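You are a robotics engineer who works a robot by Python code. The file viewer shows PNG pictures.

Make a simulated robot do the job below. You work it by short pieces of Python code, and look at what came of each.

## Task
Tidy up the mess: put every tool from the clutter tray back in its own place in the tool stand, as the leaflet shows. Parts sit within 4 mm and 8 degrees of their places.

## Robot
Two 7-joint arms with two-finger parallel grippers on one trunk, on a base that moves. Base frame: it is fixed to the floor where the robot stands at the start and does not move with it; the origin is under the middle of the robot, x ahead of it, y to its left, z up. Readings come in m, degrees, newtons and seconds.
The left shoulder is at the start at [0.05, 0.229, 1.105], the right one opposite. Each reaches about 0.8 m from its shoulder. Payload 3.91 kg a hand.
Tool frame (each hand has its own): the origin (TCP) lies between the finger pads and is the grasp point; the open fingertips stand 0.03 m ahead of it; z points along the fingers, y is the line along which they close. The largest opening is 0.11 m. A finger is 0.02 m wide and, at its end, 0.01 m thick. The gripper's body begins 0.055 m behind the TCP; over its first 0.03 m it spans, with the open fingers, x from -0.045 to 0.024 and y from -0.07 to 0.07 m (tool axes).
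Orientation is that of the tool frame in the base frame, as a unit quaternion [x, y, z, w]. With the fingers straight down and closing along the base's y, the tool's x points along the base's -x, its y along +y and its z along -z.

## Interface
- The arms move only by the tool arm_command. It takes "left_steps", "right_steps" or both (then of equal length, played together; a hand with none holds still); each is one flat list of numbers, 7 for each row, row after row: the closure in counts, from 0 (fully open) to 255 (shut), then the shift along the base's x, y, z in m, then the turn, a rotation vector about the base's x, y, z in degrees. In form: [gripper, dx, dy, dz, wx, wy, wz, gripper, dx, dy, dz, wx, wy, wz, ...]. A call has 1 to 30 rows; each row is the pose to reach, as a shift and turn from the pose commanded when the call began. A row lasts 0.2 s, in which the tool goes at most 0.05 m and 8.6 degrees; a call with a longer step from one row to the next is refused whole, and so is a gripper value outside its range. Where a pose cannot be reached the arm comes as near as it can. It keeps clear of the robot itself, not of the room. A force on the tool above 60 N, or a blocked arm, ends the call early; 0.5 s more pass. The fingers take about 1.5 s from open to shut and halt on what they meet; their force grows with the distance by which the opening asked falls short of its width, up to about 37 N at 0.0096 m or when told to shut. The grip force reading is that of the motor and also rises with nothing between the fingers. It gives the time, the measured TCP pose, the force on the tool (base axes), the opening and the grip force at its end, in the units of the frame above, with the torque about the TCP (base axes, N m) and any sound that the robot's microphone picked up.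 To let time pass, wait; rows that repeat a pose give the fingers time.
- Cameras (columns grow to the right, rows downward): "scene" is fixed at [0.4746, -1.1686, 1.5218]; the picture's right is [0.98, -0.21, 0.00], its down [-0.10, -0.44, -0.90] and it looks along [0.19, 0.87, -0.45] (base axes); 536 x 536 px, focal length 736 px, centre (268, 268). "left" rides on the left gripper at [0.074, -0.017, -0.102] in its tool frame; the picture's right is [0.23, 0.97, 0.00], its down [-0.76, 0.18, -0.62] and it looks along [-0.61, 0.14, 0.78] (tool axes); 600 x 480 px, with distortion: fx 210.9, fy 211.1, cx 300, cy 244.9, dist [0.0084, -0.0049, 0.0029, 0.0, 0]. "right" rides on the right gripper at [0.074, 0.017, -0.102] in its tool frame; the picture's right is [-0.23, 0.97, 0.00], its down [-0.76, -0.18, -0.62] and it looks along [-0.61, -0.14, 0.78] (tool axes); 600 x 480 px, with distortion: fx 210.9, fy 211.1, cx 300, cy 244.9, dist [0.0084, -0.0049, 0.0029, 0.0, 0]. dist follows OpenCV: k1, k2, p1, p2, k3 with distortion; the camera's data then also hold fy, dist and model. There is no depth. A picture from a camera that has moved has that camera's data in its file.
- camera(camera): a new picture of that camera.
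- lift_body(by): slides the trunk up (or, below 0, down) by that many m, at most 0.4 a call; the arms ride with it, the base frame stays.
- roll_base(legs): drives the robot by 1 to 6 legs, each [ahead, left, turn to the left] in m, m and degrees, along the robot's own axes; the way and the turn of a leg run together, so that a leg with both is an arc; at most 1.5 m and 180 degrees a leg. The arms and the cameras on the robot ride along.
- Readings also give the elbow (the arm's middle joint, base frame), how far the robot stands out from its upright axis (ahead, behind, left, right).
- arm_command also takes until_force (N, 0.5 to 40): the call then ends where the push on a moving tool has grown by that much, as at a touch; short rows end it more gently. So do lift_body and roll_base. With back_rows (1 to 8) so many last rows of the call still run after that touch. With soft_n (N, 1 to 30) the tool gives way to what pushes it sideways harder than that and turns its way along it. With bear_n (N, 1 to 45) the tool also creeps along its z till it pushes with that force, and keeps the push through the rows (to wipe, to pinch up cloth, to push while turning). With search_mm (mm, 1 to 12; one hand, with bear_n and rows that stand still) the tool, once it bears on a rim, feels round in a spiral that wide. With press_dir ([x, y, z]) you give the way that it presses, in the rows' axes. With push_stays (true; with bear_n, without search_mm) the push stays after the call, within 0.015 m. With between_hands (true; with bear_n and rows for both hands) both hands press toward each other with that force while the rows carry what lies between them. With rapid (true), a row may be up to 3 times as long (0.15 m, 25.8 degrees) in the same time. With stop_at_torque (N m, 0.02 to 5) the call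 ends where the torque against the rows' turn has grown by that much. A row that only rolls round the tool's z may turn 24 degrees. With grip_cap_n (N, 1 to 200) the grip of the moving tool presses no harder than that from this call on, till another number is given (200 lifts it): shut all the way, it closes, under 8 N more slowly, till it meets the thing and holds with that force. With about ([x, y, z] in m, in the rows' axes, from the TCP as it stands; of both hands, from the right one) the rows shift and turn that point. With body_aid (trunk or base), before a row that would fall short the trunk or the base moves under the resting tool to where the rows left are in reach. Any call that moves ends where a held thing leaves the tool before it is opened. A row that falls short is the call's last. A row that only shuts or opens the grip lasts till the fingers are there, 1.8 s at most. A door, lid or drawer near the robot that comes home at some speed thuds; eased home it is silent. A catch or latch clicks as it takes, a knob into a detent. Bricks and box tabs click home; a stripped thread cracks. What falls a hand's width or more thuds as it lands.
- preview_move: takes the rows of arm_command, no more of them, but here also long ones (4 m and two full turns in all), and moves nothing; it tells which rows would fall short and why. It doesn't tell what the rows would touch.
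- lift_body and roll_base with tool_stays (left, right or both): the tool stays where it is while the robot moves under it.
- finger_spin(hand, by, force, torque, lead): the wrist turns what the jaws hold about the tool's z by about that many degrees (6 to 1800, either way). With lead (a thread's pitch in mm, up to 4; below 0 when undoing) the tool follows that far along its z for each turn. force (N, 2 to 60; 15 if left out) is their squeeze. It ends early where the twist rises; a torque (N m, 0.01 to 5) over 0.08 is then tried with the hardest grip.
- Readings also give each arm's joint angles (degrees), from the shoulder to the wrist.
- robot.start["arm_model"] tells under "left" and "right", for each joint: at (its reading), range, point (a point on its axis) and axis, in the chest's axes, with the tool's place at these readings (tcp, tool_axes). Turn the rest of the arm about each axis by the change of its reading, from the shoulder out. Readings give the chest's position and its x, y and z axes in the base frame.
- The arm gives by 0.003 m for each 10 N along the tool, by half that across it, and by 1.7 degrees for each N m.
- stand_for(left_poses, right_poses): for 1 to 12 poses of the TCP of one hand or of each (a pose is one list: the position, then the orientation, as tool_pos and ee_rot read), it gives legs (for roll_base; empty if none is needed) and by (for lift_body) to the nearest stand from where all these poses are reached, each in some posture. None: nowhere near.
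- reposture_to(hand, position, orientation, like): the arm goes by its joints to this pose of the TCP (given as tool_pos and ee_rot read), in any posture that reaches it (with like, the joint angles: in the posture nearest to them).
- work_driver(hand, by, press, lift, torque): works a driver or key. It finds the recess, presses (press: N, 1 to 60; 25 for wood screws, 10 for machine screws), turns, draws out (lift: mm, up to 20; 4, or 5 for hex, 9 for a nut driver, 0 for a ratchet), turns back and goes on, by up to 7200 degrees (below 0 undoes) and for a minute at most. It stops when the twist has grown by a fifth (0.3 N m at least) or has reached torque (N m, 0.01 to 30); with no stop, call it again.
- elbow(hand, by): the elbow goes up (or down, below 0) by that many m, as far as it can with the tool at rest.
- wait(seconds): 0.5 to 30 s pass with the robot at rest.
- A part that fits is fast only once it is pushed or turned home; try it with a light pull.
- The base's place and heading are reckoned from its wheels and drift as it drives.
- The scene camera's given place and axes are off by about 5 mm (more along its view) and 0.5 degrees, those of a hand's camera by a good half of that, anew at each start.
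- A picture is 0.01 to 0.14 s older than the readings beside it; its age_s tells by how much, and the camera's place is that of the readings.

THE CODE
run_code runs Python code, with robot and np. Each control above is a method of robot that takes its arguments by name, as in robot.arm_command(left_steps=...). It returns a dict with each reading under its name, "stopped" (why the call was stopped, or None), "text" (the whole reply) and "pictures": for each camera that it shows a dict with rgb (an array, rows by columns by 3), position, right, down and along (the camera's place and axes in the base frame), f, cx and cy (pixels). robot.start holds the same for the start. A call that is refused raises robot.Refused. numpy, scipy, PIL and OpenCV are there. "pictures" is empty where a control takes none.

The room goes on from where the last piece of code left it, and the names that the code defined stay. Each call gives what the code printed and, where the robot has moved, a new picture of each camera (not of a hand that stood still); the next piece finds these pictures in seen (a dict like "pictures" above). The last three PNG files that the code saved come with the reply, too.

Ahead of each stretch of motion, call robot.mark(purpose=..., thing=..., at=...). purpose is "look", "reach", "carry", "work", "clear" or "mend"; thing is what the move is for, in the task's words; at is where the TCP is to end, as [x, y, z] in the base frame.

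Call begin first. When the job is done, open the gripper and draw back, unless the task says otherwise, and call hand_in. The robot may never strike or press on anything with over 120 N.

Request:
begin()

```text
The code runs in /workdir/runs/start0.
time_s: 0.0
left_tool_pos: [0.3357, 0.2474, 1.0236]
left_ee_rot: [-0.001, 1.0, 0.0, 0.0]
left_force: [-0.3, 0.2, -0.9]
left_torque: [-0.01, -0.01, 0.03]
left_opening: 0.1098
left_grip_force: 0.0
left_joint angles: [83.0, 61.8, -58.1, 127.4, -76.3, 112.3, -112.5]
left_elbow: [0.212, 0.4935, 1.0948]
right_tool_pos: [0.4122, -0.0635, 1.0675]
right_ee_rot: [0.0, 1.0, 0.0, 0.0]
right_force: [-0.3, -0.1, 0.3]
right_torque: [-0.02, -0.01, 0.0]
right_opening: 0.1097
right_grip_force: 0.1
right_joint angles: [92.9, 21.6, -65.2, 99.2, -82.6, 115.0, -100.2]
right_elbow: [0.3485, -0.325, 1.1261]
trunk travel left (down, up): [-0.325, 0.178]
robot x, y, heading: [-0.0022, 0.002, 0.0]
stands out: [0.457, 0.295, 0.562, 0.392]
chest position: [-0.0001, -0.0004, 1.1045]
chest axes: [[1.0, 0.0, 0.0], [0.0, 1.0, 0.0], [0.0, 0.0, 1.0]]
at 0 s; pictures: scene, right, left
```

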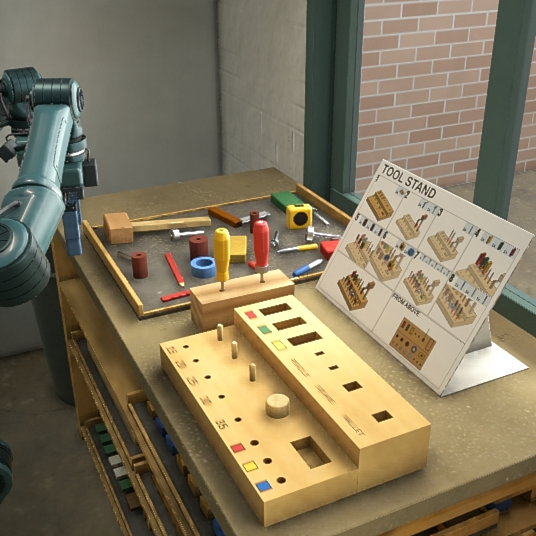

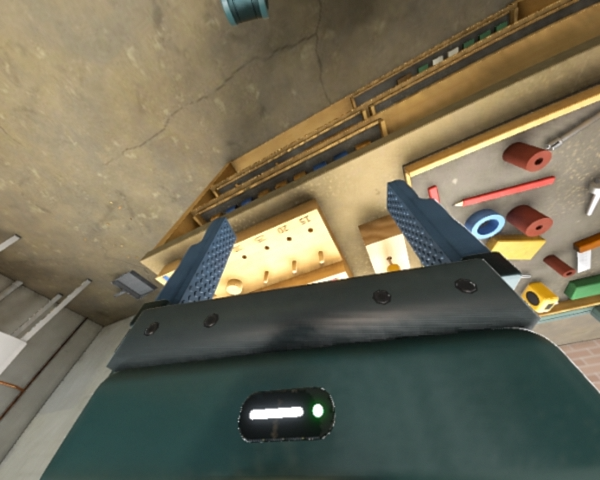

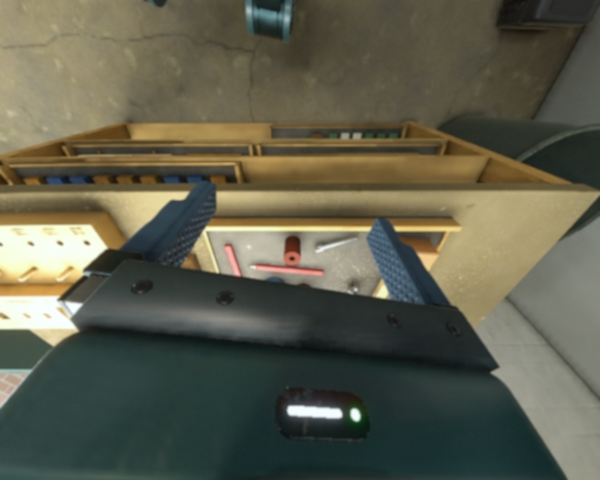

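```python
from PIL import Image
import cv2
print(robot.start.keys())
for k,v in robot.start['pictures'].items():
    print(k,{a:(b if a!='rgb' else b.shape) for a,b in v.items()})
print(robot.start['arm_model'])
def crop(img,box,s,name):
    im=Image.fromarray(img).crop(box); im=im.resize((int(im.width*s),int(im.height*s)),Image.LANCZOS); im.save(name)
sc=robot.start['pictures']['scene']['rgb']
crop(sc,(310,150,530,400),5,'a.png')
crop(sc,(70,170,360,330),5,'b.png')
crop(sc,(150,270,440,536),4,'c.png')
```

```text
dict_keys(['stopped', 'text', 'time_s', 'left_tool_pos', 'left_ee_rot', 'left_force', 'left_torque', 'left_opening', 'left_grip_force', 'left_joint angles', 'left_elbow', 'right_tool_pos', 'right_ee_rot', 'right_force', 'right_torque', 'right_opening', 'right_grip_force', 'right_joint angles', 'right_elbow', 'trunk travel left (down, up)', 'robot x, y, heading', 'stands out', 'chest position', 'chest axes', 'pictures', 'arm_model'])
scene {'position': array([ 0.4746, -1.1686,  1.5218]), 'right': array([ 0.9768, -0.214 ,  0.    ]), 'down': array([-0.0953, -0.4352, -0.8953]), 'along': array([ 0.1916,  0.8745, -0.4455]), 'f': 736.3, 'cx': 268.0, 'cy': 268.0, 'age_s': 0.104, 'rgb': (536, 536, 3)}
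right {'position': array([ 0.3374, -0.0456,  1.1706]), 'right': array([ 2.272e-01,  9.738e-01, -2.000e-04]), 'down': array([ 0.7613, -0.1775,  0.6237]), 'along': array([ 0.6074, -0.1418, -0.7817]), 'f': 210.9, 'cx': 300.0, 'cy': 244.9, 'fy': 211.1, 'dist': array([ 0.0084, -0.0049,  0.0029,  0.    ,  0.    ]), 'model': 'radial', 'age_s': 0.096, 'rgb': (480, 600, 3)}
left {'position': array([0.262 , 0.229 , 1.1279]), 'right': array([-2.279e-01,  9.737e-01, -7.000e-04]), 'down': array([0.7611, 0.1786, 0.6235]), 'along': array([ 0.6073,  0.1416, -0.7818]), 'f': 210.9, 'cx': 300.0, 'cy': 244.9, 'fy': 211.1, 'dist': array([ 0.0084, -0.0049,  0.0029,  0.    ,  0.    ]), 'model': 'radial', 'age_s': 0.092, 'rgb': (480, 600, 3)}
{'left': {'at': [83.02, 61.75, -58.05, 127.4, -76.34, 112.32, -112.52], 'range': [[-66.0, 170.0], [-23.0, 147.0], [-147.0, 147.0], [2.0, 144.0], [-164.0, 164.0], [-115.0, 115.0], [-172.0, 172.0]], 'point': [[0.05, 0.1646, 0.0], [0.05, 0.229, 0.0], [0.0937, 0.3109, -0.0053], [0.2118, 0.4941, -0.0091], [0.2631, 0.4212, 0.0317], [0.3356, 0.247, 0.1093], [0.3356, 0.2469, 0.0543]], 'axis': [[0.0, -1.0, 0.0], [0.1214, 0.0, 0.9926], [-0.4698, -0.8809, 0.0575], [0.3596, -0.2504, -0.8989], [-0.3552, 0.854, -0.3801], [0.9234, 0.3839, -0.0003], [0.0001, 0.0004, 1.0]], 'slides': [False, False, False, False, False, False, False], 'tcp': [0.3355, 0.2469, -0.0807], 'tool_axes': [[-1.0, -0.001, 0.0001], [-0.001, 1.0, -0.0004], [-0.0001, -0.0004, -1.0]]}, 'right': {'at': [92.93, 21.64, -65.22, 99.16, -82.62, 115.0, -100.23], 'range': [[-66.0, 170.0], [-23.0, 147.0], [-147.0, 147.0], [2.0, 144.0], [-164.0, 164.0], [-115.0, 115.0], [-172.0, 172.0]], 'point': [[0.05, -0.1646, 0.0], [0.05, -0.229, 0.0], [0.1363, -0.2633, 0.0044], [0.344, -0.3264, 0.0234], [0.3788, -0.2454, 0.0663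], [0.4117, -0.0634, 0.1526], [0.4117, -0.0634, 0.0976]], 'axis': [[0.0, -1.0, 0.0], [0.0511, 0.0, -0.9987], [0.9283, -0.3687, 0.0475], [-0.2008, -0.3897, 0.8988], [0.161, 0.8919, 0.4226], [-0.9841, 0.1777, 0.0], [0.0, 0.0001, -1.0]], 'slides': [False, False, False, False, False, False, False], 'tcp': [0.4117, -0.0634, -0.0374], 'tool_axes': [[-1.0, 0.0001, 0.0], [0.0001, 1.0, 0.0001], [0.0, 0.0001, -1.0]]}}
at 0 s; pictures: a.png, b.png, c.png
```

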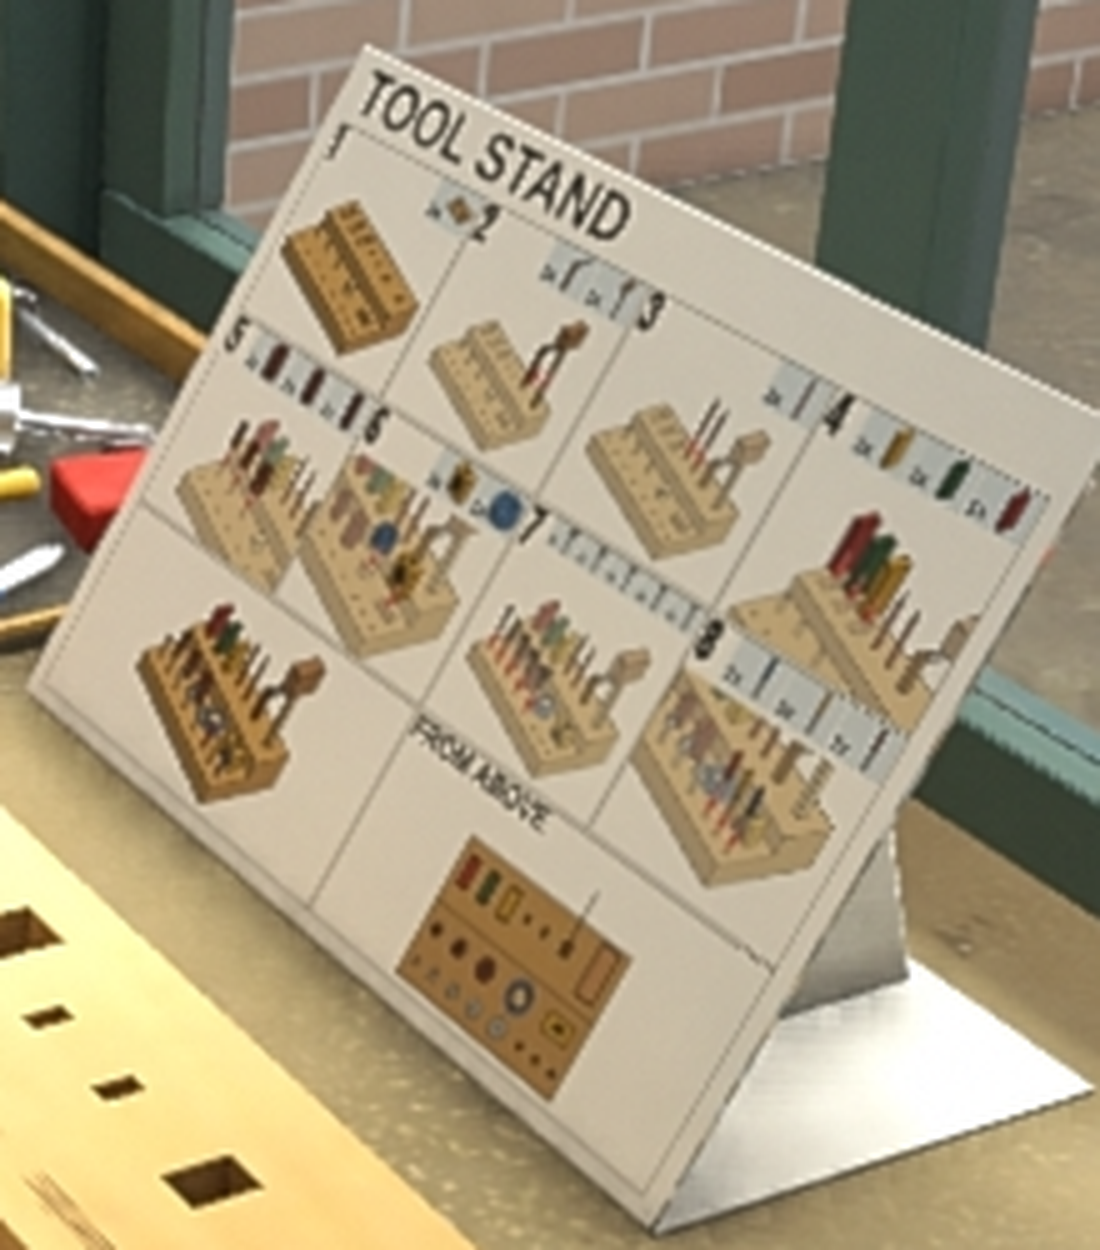

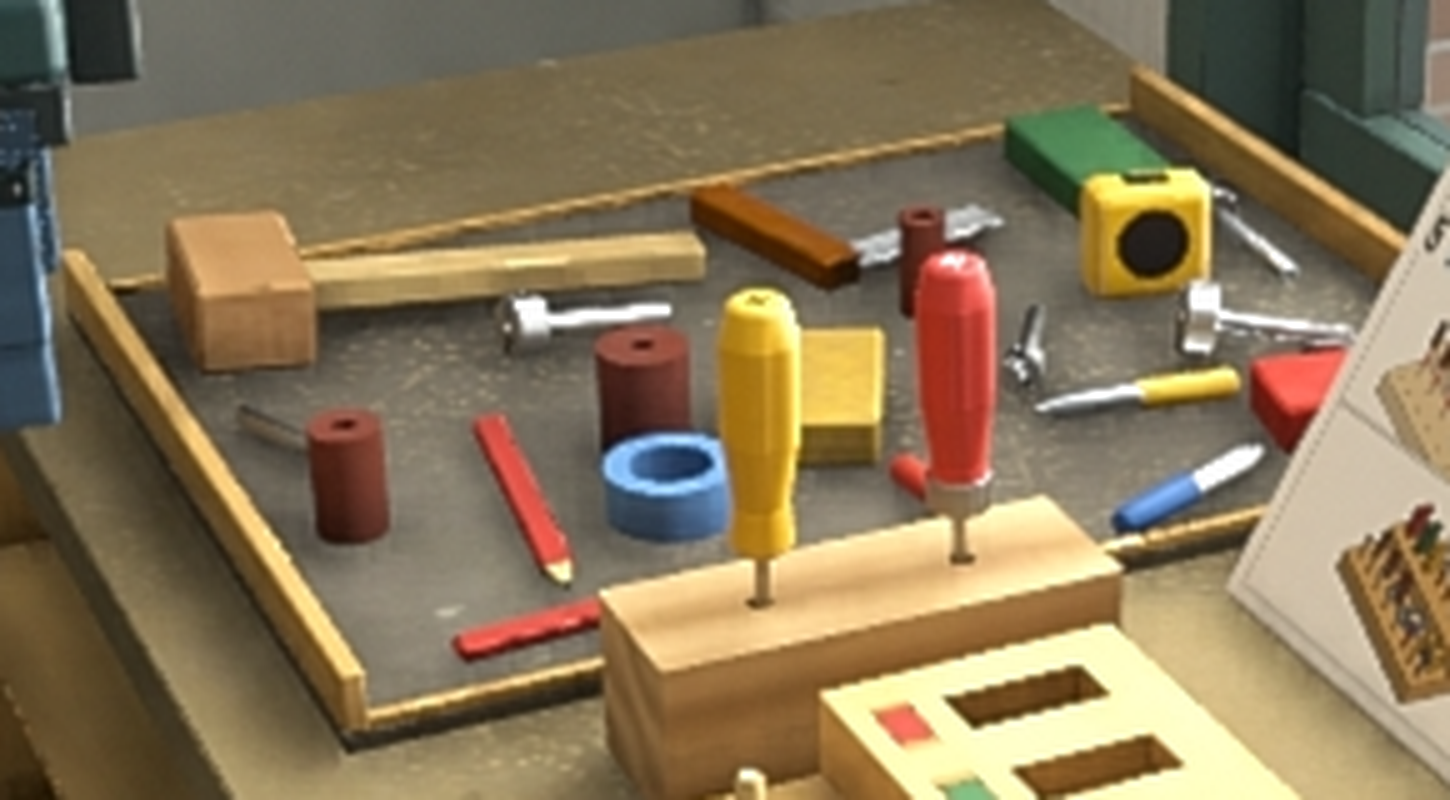

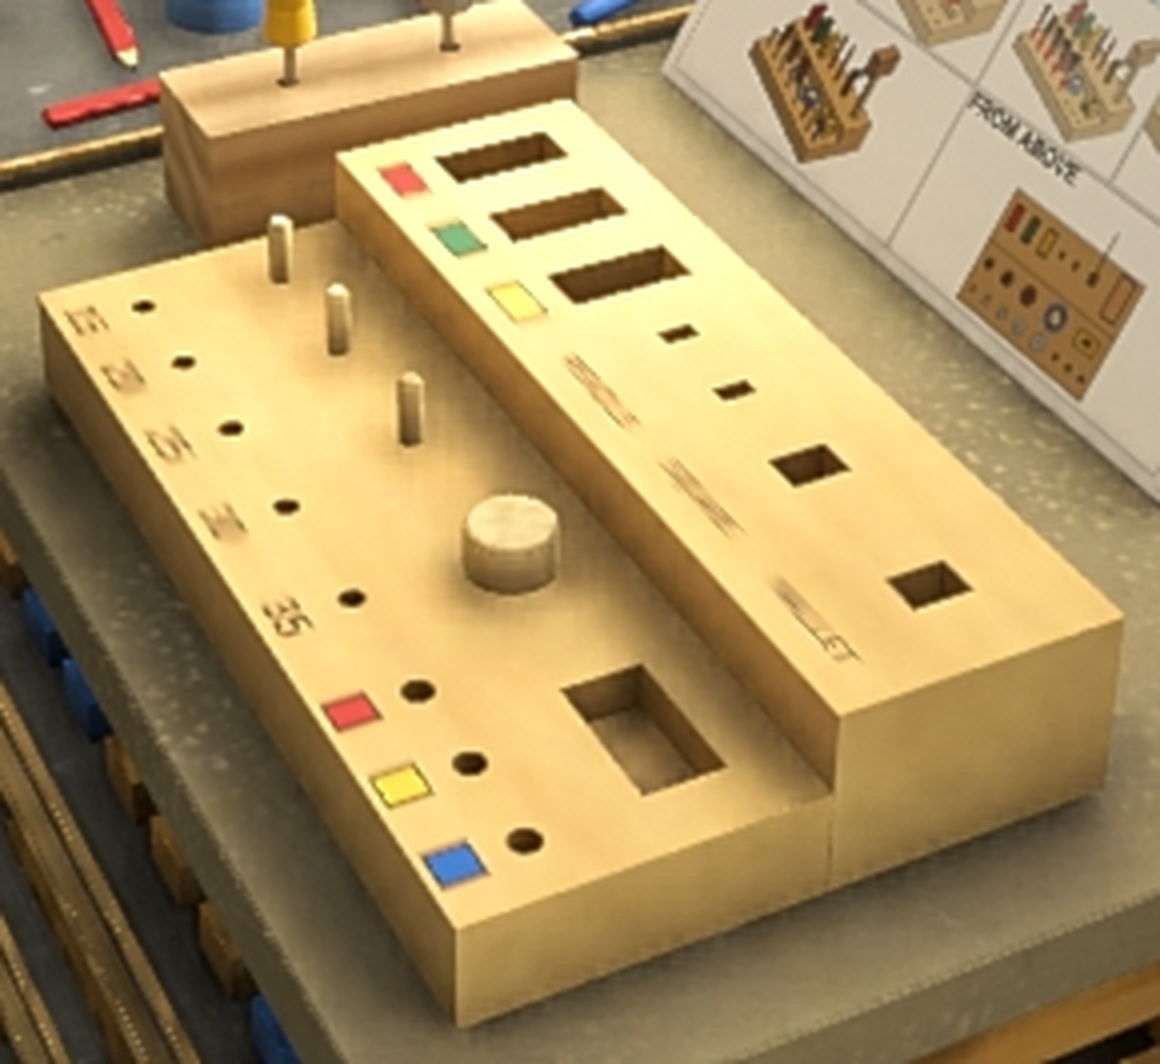

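```python
import time
from scipy.spatial.transform import Rotation as Rot
np.set_printoptions(precision=4,suppress=True,linewidth=160)
def avg(cam,n=8):
    ps=[robot.camera(camera=cam)['pictures'][cam] for i in range(n)]
    p=dict(ps[-1]); p['f32']=np.mean([q['rgb'].astype(np.float32) for q in ps],0); p['rgb']=np.clip(p['f32']+.5,0,255).astype(np.uint8)
    p['sd']=np.std([q['rgb'].astype(np.float32) for q in ps],0).mean()
    return p
t=time.time()
S0=avg('scene',10); L0=avg('left',6); R0=avg('right',6)
print(time.time()-t,S0['sd'],L0['sd'],R0['sd'])
src=np.float32([[310+365/5,150+45/5],[310+30/5,150+690/5],[310+655/5,150+1232/5],[536,235]])
crop(S0['rgb'],(310,150,536,400),5,'a.png')
crop(R0['rgb'],(380,90,600,330),5,'b.png')
crop(L0['rgb'],(180,190,480,330),5,'c.png')
r=robot.camera(camera='scene'); print(r['text'])
```

```text
17.842407941818237 0.72249985 1.892928 4.321569
taken
at 0 s; pictures: a.png, b.png, c.png
```

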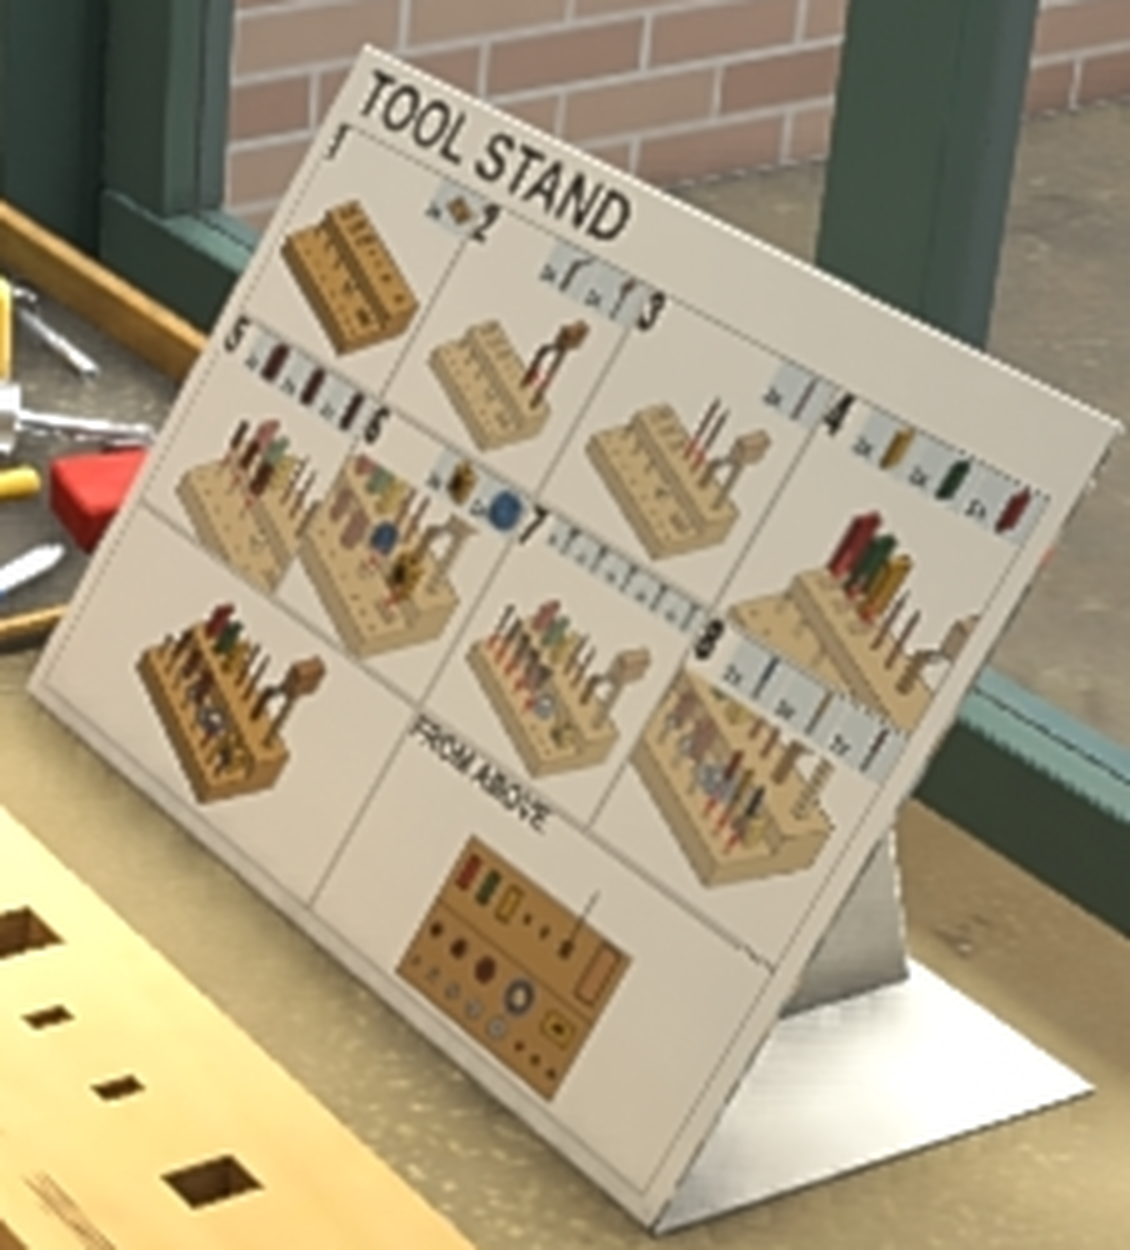

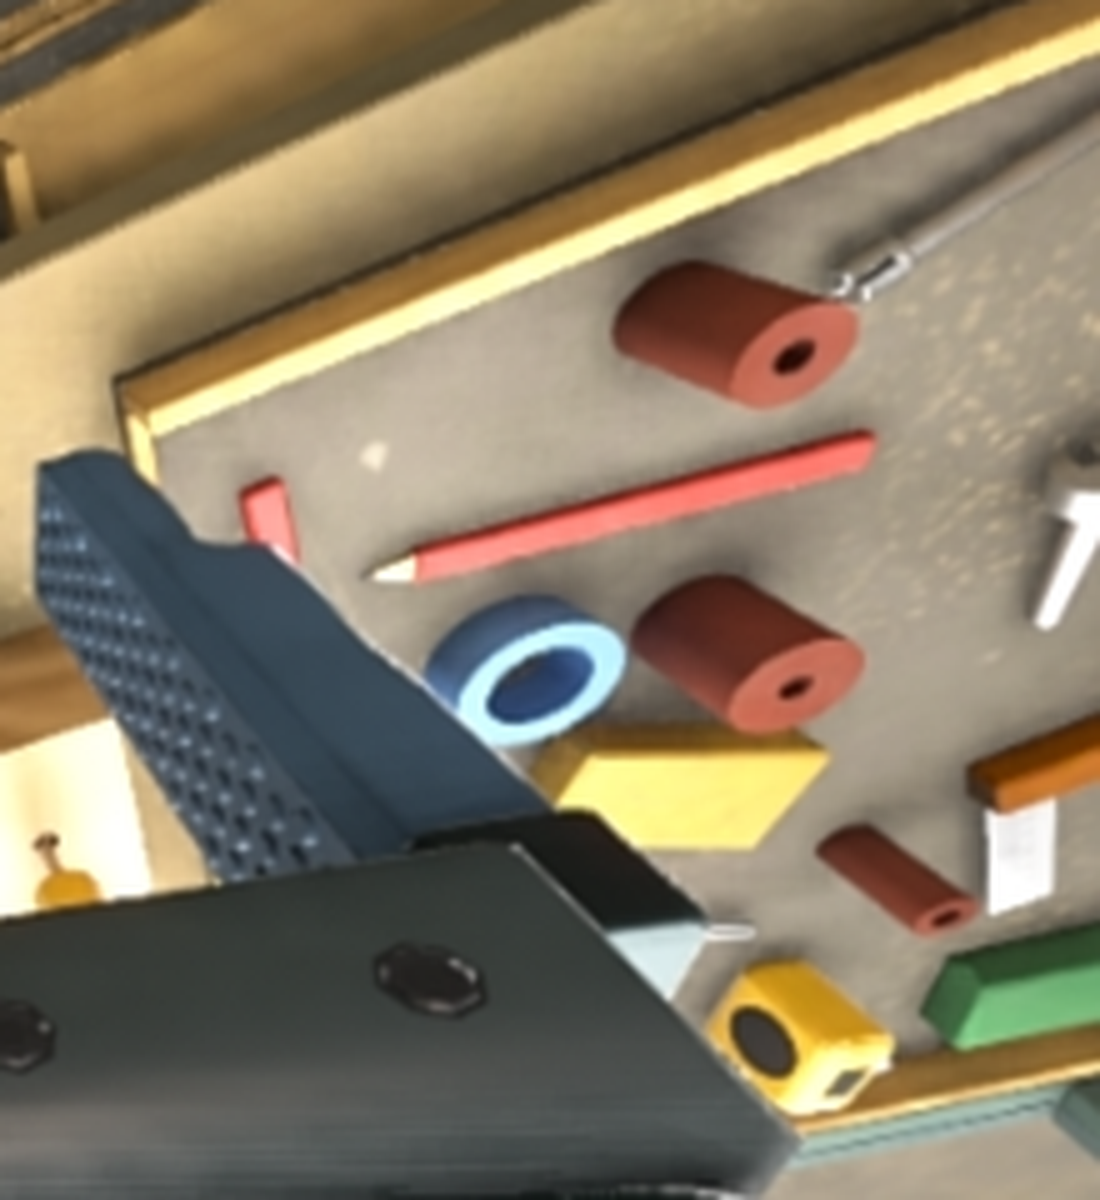

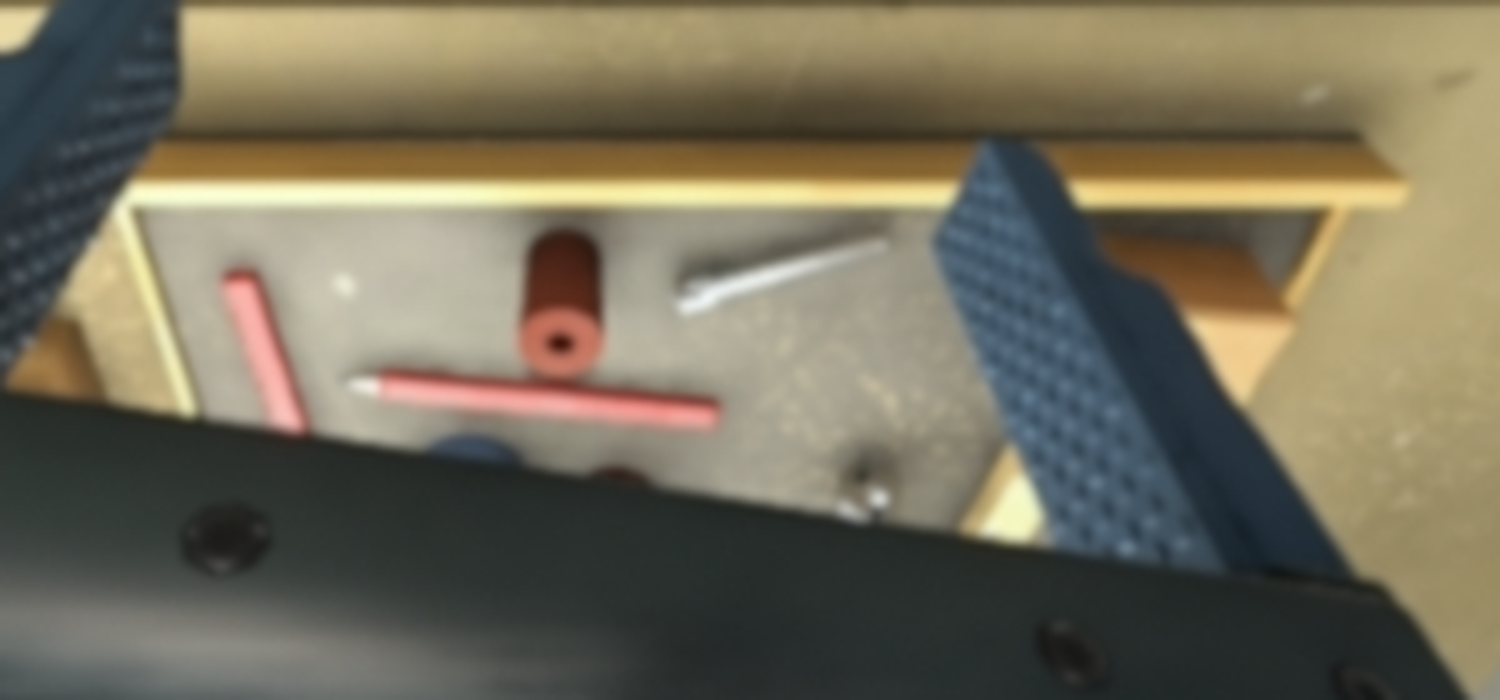

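```python
def Kd(p):
    K=np.array([[p['f'],0,p['cx']],[0,p.get('fy',p['f']),p['cy']],[0,0,1.]]); return K,np.array(p.get('dist',np.zeros(5)),float)
def camR(p):
    M=np.array([p['right'],p['down'],p['along']],float).T
    u,s,v=np.linalg.svd(M); return u@v
def proj(p,X):
    X=np.asarray(X,float); sh=X.shape; X=X.reshape(-1,3)
    K,d=Kd(p); c=(X-p['position'])@camR(p)
    x=c[:,0]/c[:,2]; y=c[:,1]/c[:,2]; r2=x*x+y*y
    k=1+d[0]*r2+d[1]*r2*r2+d[4]*r2**3
    xd=x*k+2*d[2]*x*y+d[3]*(r2+2*x*x); yd=y*k+d[2]*(r2+2*y*y)+2*d[3]*x*y
    uv=np.stack([K[0,0]*xd+K[0,2],K[1,1]*yd+K[1,2]],1)
    uv[(c[:,2]<=0)|(r2>5)]=-1e4
    return uv.reshape(sh[:-1]+(2,))
def ray(p,uv):
    K,d=Kd(p); n=cv2.undistortPointsIter(np.array([[uv]],float),K,d,None,None,(cv2.TERM_CRITERIA_COUNT,30,0))[0,0]
    v=camR(p)@np.array([n[0],n[1],1]); return v/np.linalg.norm(v)
def onz(p,uv,z):
    v=ray(p,uv); return p['position']+v*(z-p['position'][2])/v[2]
def tri(obs):
    A=np.zeros((3,3));b=np.zeros(3)
    for p,uv in obs:
        v=ray(p,uv); M=np.eye(3)-np.outer(v,v); w=1
        A+=M*w;b+=w*M@p['position']
    X=np.linalg.solve(A,b); return X,[np.round(proj(p,X)-uv,1) for p,uv in obs]
# pixel coords: continuous (pixel edge origin)
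def B(u,v): return (70+u/5,170+v/5)
def Rr(u,v): return (380+u/5,90+v/5)
def Ll(u,v): return (180+u/5,190+v/5)
def C(u,v): return (150+u/4,270+v/4)
def A_(u,v): return (310+u/5,150+v/5)
print('drum mid',tri([(S0,B(347,425)),(R0,Rr(794,356)),(L0,Ll(561,342))]))
print('drum big',tri([(S0,B(643,345)),(R0,Rr(795,686))]))
print('drum small',tri([(S0,B(922,215)),(R0,Rr(946,916))]))
print('pencil tip',tri([(S0,B(568,588)),(R0,Rr(362,578)),(L0,Ll(340,384))]))
print('spot',tri([(S0,B(447,610)),(R0,Rr(374,456)),(L0,Ll(343,285))]))
print('tray corner',tri([(S0,B(347,750)),(R0,Rr(112,380))]))
src=np.float32([A_(365,45),A_(1122,428),A_(655,1232),A_(28,690)])-.5
H=cv2.getPerspectiveTransform(src,np.float32([[0,0],[1500,0],[1500,1200],[0,1200]]))
Image.fromarray(cv2.warpPerspective(S0['rgb'],H,(1500,1200),flags=cv2.INTER_LANCZOS4)).save('a.png')
crop(R0['rgb'],(130,180,420,310),5,'b.png')
crop(L0['rgb'],(0,190,200,350),6,'c.png')
```

```text
drum mid (array([0.5106, 0.2733, 0.8497]), [array([ 0.2, -0.7]), array([-1.4, -0.2]), array([ 0.3, -0.2])])
drum big (array([0.6445, 0.3298, 0.8481]), [array([ 0.1, -0.2]), array([-0.2, -0.2])])
drum small (array([0.7955, 0.4499, 0.8485]), [array([-0.1,  0.2]), array([0.3, 0.2])])
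pencil tip (array([0.5937, 0.1939, 0.8043]), [array([ 0.3, -1.3]), array([-1.4,  0.3]), array([ 0.5, -1. ])])
spot (array([0.5432, 0.1902, 0.801 ]), [array([ 0.4, -1.1]), array([-1.3, -0.2]), array([ 0.4, -0.4])])
tray corner (array([0.4972, 0.1025, 0.7894]), [array([ 1. , -0.8]), array([-0.5, -1.3])])
at 0 s; pictures: a.png, b.png, c.png
```

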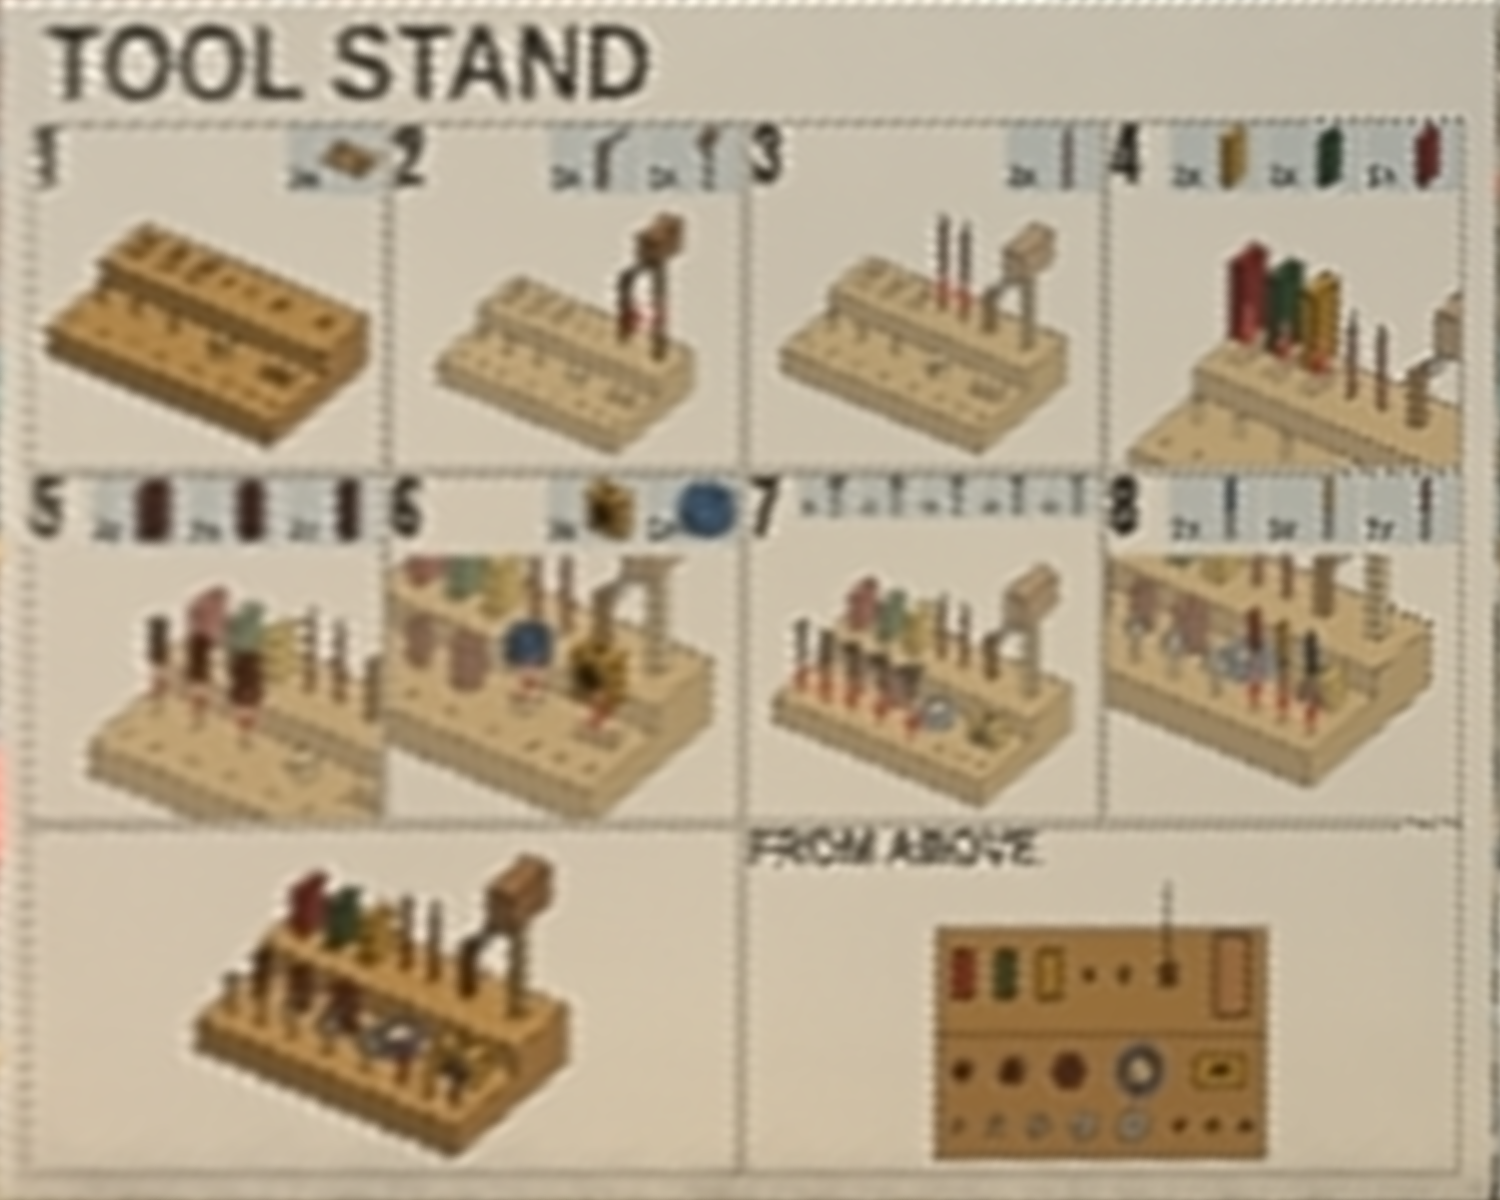

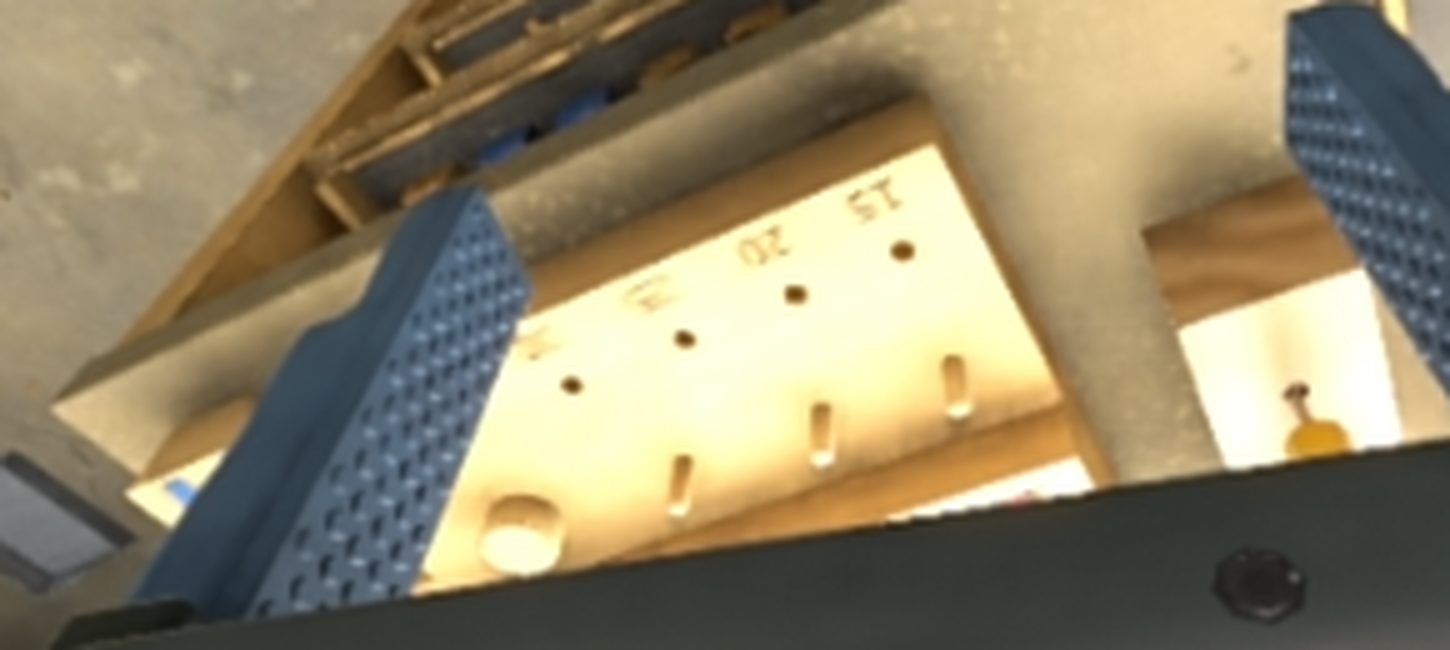

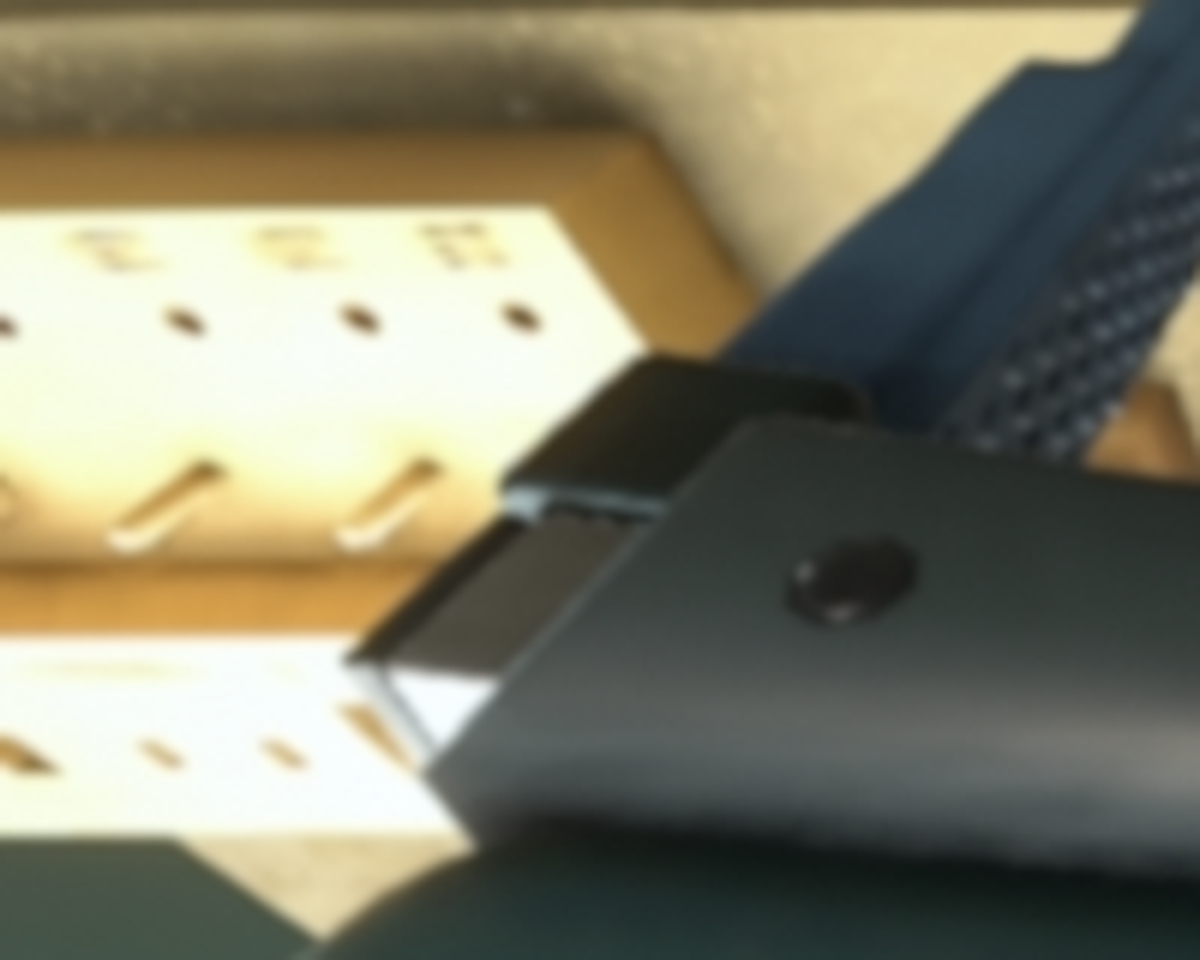

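```python
def R2(u,v): return (130+u/5,180+v/5)
def L2(u,v): return (u/6,190+v/6)
pts={'h15':[(S0,C(144,306)),(R0,R2(902,251)),(L0,L2(522,318))],
'h20':[(S0,C(183,362)),(R0,R2(795,294)),(L0,L2(361,319))],
'h25':[(S0,C(231,428)),(R0,R2(685,339)),(L0,L2(186,322))],
'h30':[(S0,C(287,506)),(R0,R2(572,385))],
'c_near_left':[(S0,C(39,297)),(R0,R2(937,143)),(L0,L2(547,206))],
'c_near_right':[(S0,C(459,928)),(R0,R2(125,492))],
'peg1top':[(S0,C(280,220)),(R0,R2(959,408)),(L0,L2(355,538))],
'peg2top':[(S0,C(338,290)),(R0,R2(823,457)),(L0,L2(127,540))],
'peg3top':[(S0,C(411,379)),(R0,R2(679,508))],
'bigtop':[(S0,C(512,523)),(R0,R2(519,549))],
'up_near_left':[(S0,C(336,153)),(R0,R2(1080,457))],
'pen1':[(S0,C(678,333)),(L0,L2(284,754))],
'pen2':[(S0,C(734,390)),(L0,L2(161,754))],
'sdhole':[(S0,B(760,603)),(R0,R2(1296,391))],
'tablecorner':[(R0,R2(52,405))]}
for k,o in pts.items():
    if len(o)>1: print(k,*tri(o))
```

```text
h15 [ 0.568  -0.0812  0.8339] [array([ 0.3, -1.3]), array([-1.2,  0.2]), array([ 1.5, -0.8])]
h20 [ 0.5791 -0.1273  0.8334] [array([ 0.4, -1.4]), array([-1.3,  0.2]), array([ 1.9, -0.9])]
h25 [ 0.5919 -0.1783  0.8329] [array([ 0.3, -1.4]), array([-1.4,  0.3]), array([ 2.4, -0.9])]
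h30 [ 0.6065 -0.2326  0.829 ] [array([ 0.6, -0.5]), array([-0.3, -0.5])]
c_near_left [ 0.5247 -0.0606  0.8324] [array([ 0.5, -1.7]), array([-1.9, -0.1]), array([ 2.1, -0.7])]
c_near_right [ 0.6244 -0.4664  0.8266] [array([ 0.2, -0.1]), array([-0.1, -0.1])]
peg1top [ 0.6173 -0.0869  0.8791] [array([-5.8, -3.8]), array([-9.6,  3.5]), array([15.8,  0.1])]
peg2top [ 0.6319 -0.1461  0.8786] [array([-6.1, -4. ]), array([-10.1,   3.6]), array([19.6, -0. ])]
peg3top [ 0.6625 -0.1989  0.8579] [array([ 0.3, -0.4]), array([-0.1, -0.3])]
bigtop [ 0.6837 -0.2866  0.8473] [array([ 0.3, -0.3]), array([-0.1, -0.2])]
up_near_left [ 0.6627 -0.025   0.8654] [array([ 0.2, -0.3]), array([-0.2, -0.3])]
pen1 [ 0.7713 -0.2049  0.8682] [array([ 0.2, -0.2]), array([ 0. , -0.2])]
pen2 [ 0.7816 -0.2487  0.8681] [array([ 0.2, -0.3]), array([ 0. , -0.2])]
sdhole [0.6547 0.0635 0.8559] [array([ 0.1, -0.2]), array([-0.1, -0.2])]
at 0 s; pictures: none, as the robot has not moved
```

```python
def ortho(p,z,x0,x1,y0,y1,s=2000,name=None,grid=0.05,key='rgb'):
    # picture: up = +x, left = +y
    W=int((y1-y0)*s);Hh=int((x1-x0)*s)
    ys=y1-(np.arange(W)+.5)/s; xs=x1-(np.arange(Hh)+.5)/s
    X=np.stack([np.repeat(xs[:,None],W,1),np.repeat(ys[None],Hh,0),np.full((Hh,W),z)],-1)
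    uv=(proj(p,X)-.5).astype(np.float32)
    im=cv2.remap(p['rgb'],uv[...,0],uv[...,1],cv2.INTER_CUBIC)
    if grid:
        ov=im.copy()
        for x in np.arange(np.ceil(x0/grid)*grid,x1,grid):
            r=int(round((x1-x)*s)); cv2.line(ov,(0,r),(W,r),(0,255,255),1); cv2.putText(im,'%.3f'%x,(2,r-2),0,.45,(255,0,255),1);cv2.putText(ov,'%.3f'%x,(2,r-2),0,.45,(255,0,255),1)
        for y in np.arange(np.ceil(y0/grid)*grid,y1,grid):
            c=int(round((y1-y)*s)); cv2.line(ov,(c,0),(c,Hh),(0,255,255),1); cv2.putText(im,'%.3f'%y,(c+2,12),0,.45,(255,0,255),1);cv2.putText(ov,'%.3f'%y,(c+2,12),0,.45,(255,0,255),1)
        im=cv2.addWeighted(im,.65,ov,.35,0)
    if name: Image.fromarray(im).save(name)
    return im
ortho(S0,0.80,0.35,1.1,0.0,0.75,1600,'a.png');
ortho(S0,0.83,0.45,1.05,-0.55,0.1,1800,'b.png');
for n,uv in dict(bl=A_(28,690),br=A_(655,1232),foot=A_(1095,1090)).items(): print(n,onz(S0,uv,0.79))
print('table', onz(S0,(240,536),.79),onz(S0,(536,440),.79),onz(S0,(60,240),.79),onz(S0,(272,168),.79))
for n,uv in dict(ytop=B(758,300),rtop=B(958,260)).items(): print(n,[onz(S0,uv,z) for z in (.93,.95,.97)])
print(onz(S0,B(962,560),.856))
```

```text
bl [0.8674 0.1536 0.79  ]
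br [ 0.9666 -0.2583  0.79  ]
foot [ 1.152  -0.2142  0.79  ]
table [ 0.5882 -0.4815  0.79  ] [ 1.0614 -0.3917  0.79  ] [0.331  0.5237 0.79  ] [0.9487 0.9381 0.79  ]
ytop [array([0.6746, 0.1808, 0.93  ]), array([0.6679, 0.1352, 0.95  ]), array([0.6611, 0.0896, 0.97  ])]
rtop [array([0.7618, 0.204 , 0.93  ]), array([0.7521, 0.1576, 0.95  ]), array([0.7424, 0.1112, 0.97  ])]
[0.7371 0.0807 0.856 ]
at 0 s; pictures: a.png, b.png
```

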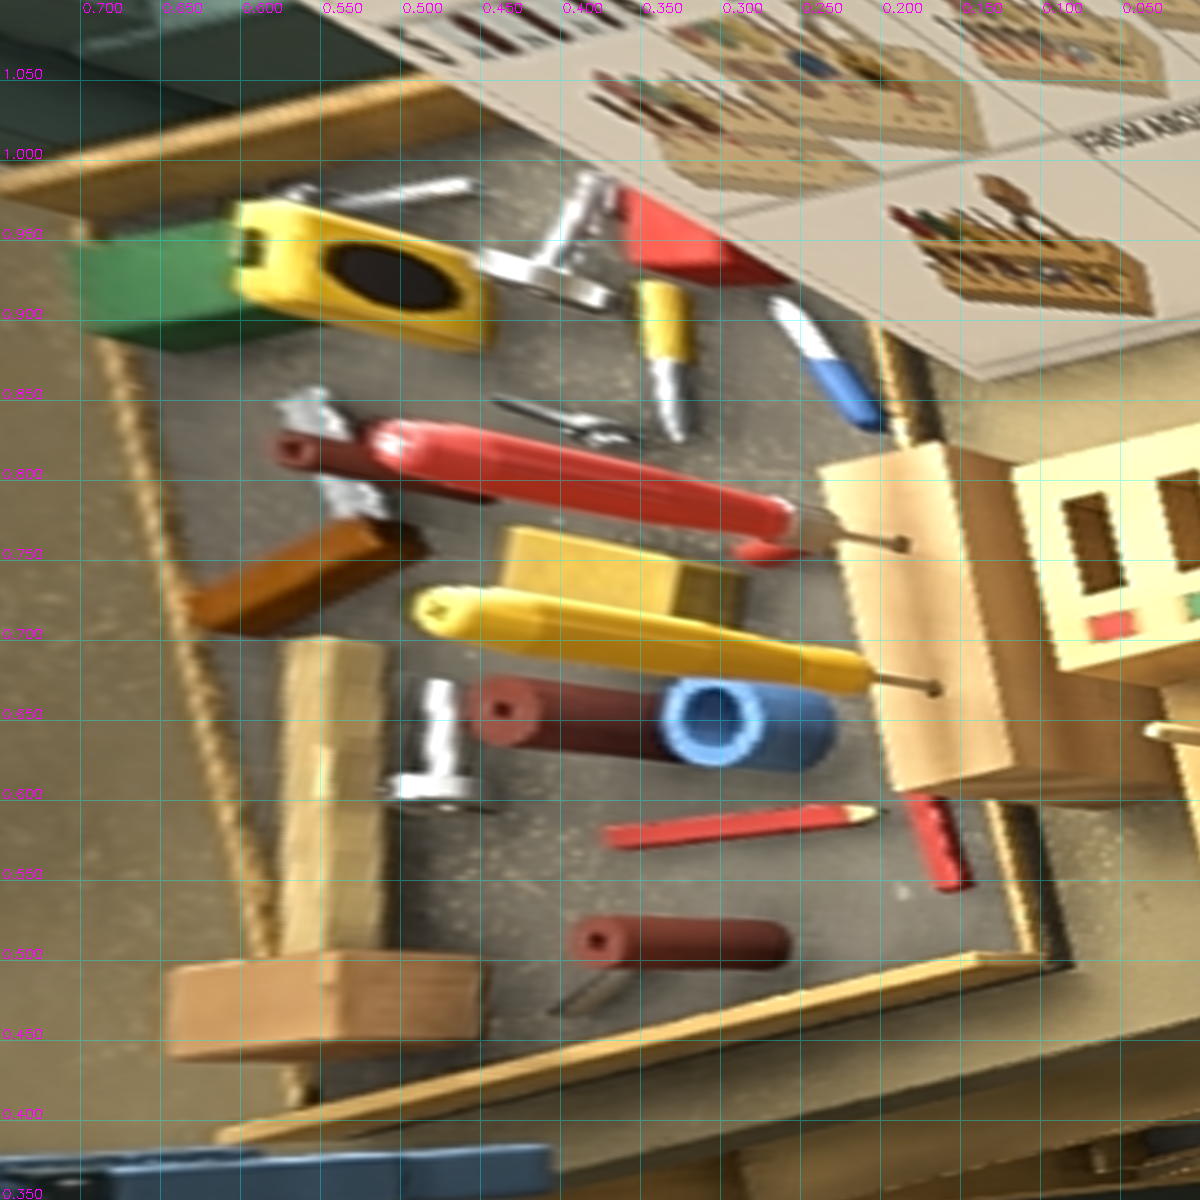

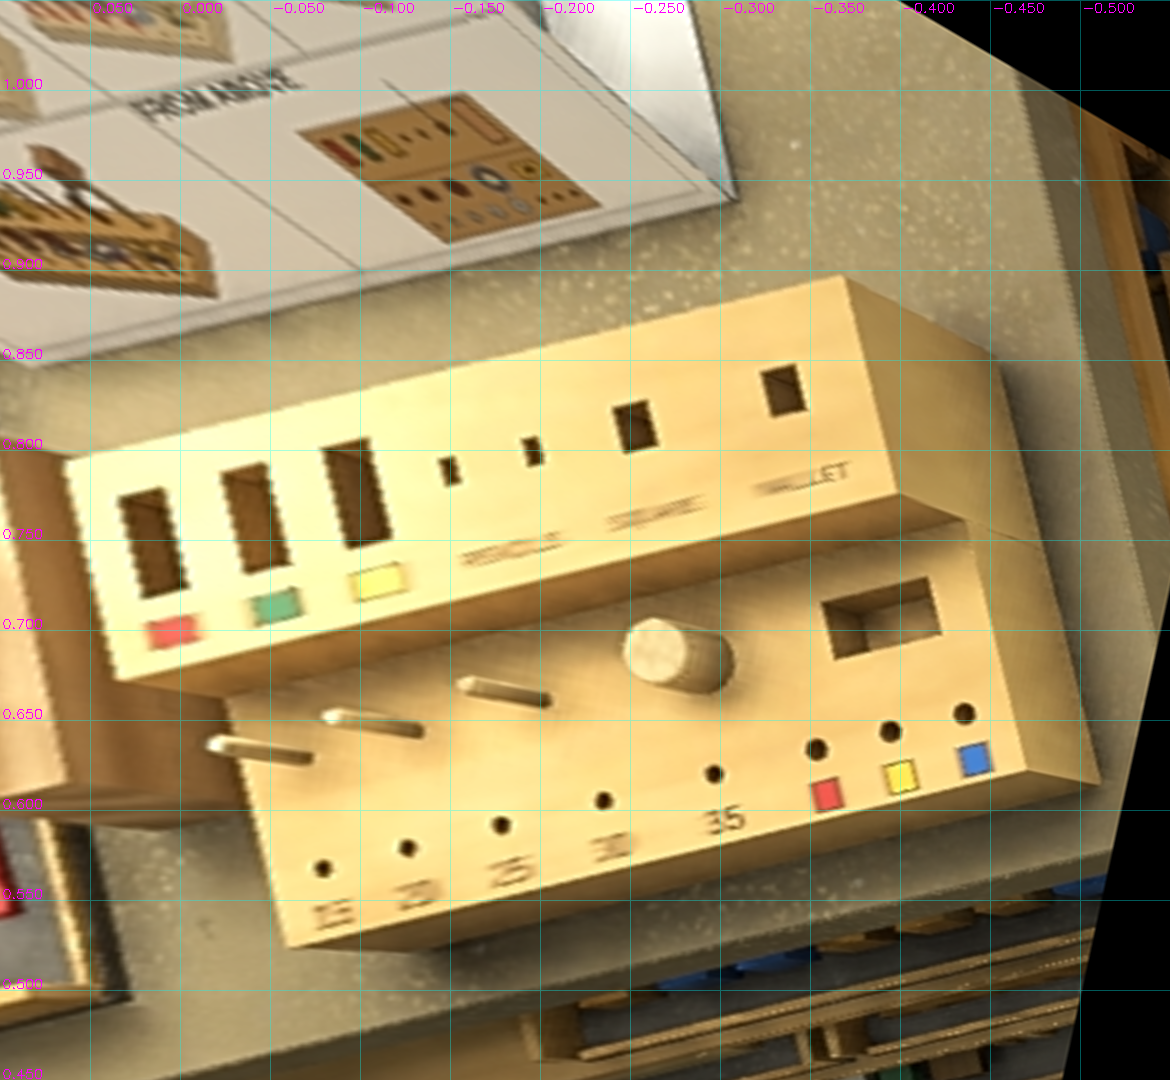

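```python
import os
print(os.cpu_count())
crop(R0['rgb'],(100,0,600,200),3,'a.png')
crop(L0['rgb'],(0,0,600,220),2.5,'b.png')
crop(S0['rgb'],(0,40,300,536),2.4,'c.png')
print(tri([(R0,(246,10)),(L0,(270,20))]))
```

```text
2
(array([ 0.1568, -0.0221,  0.2763]), [array([ 47.6, -14.9]), array([-51.5, -17.4])])
at 0 s; pictures: a.png, b.png, c.png
```

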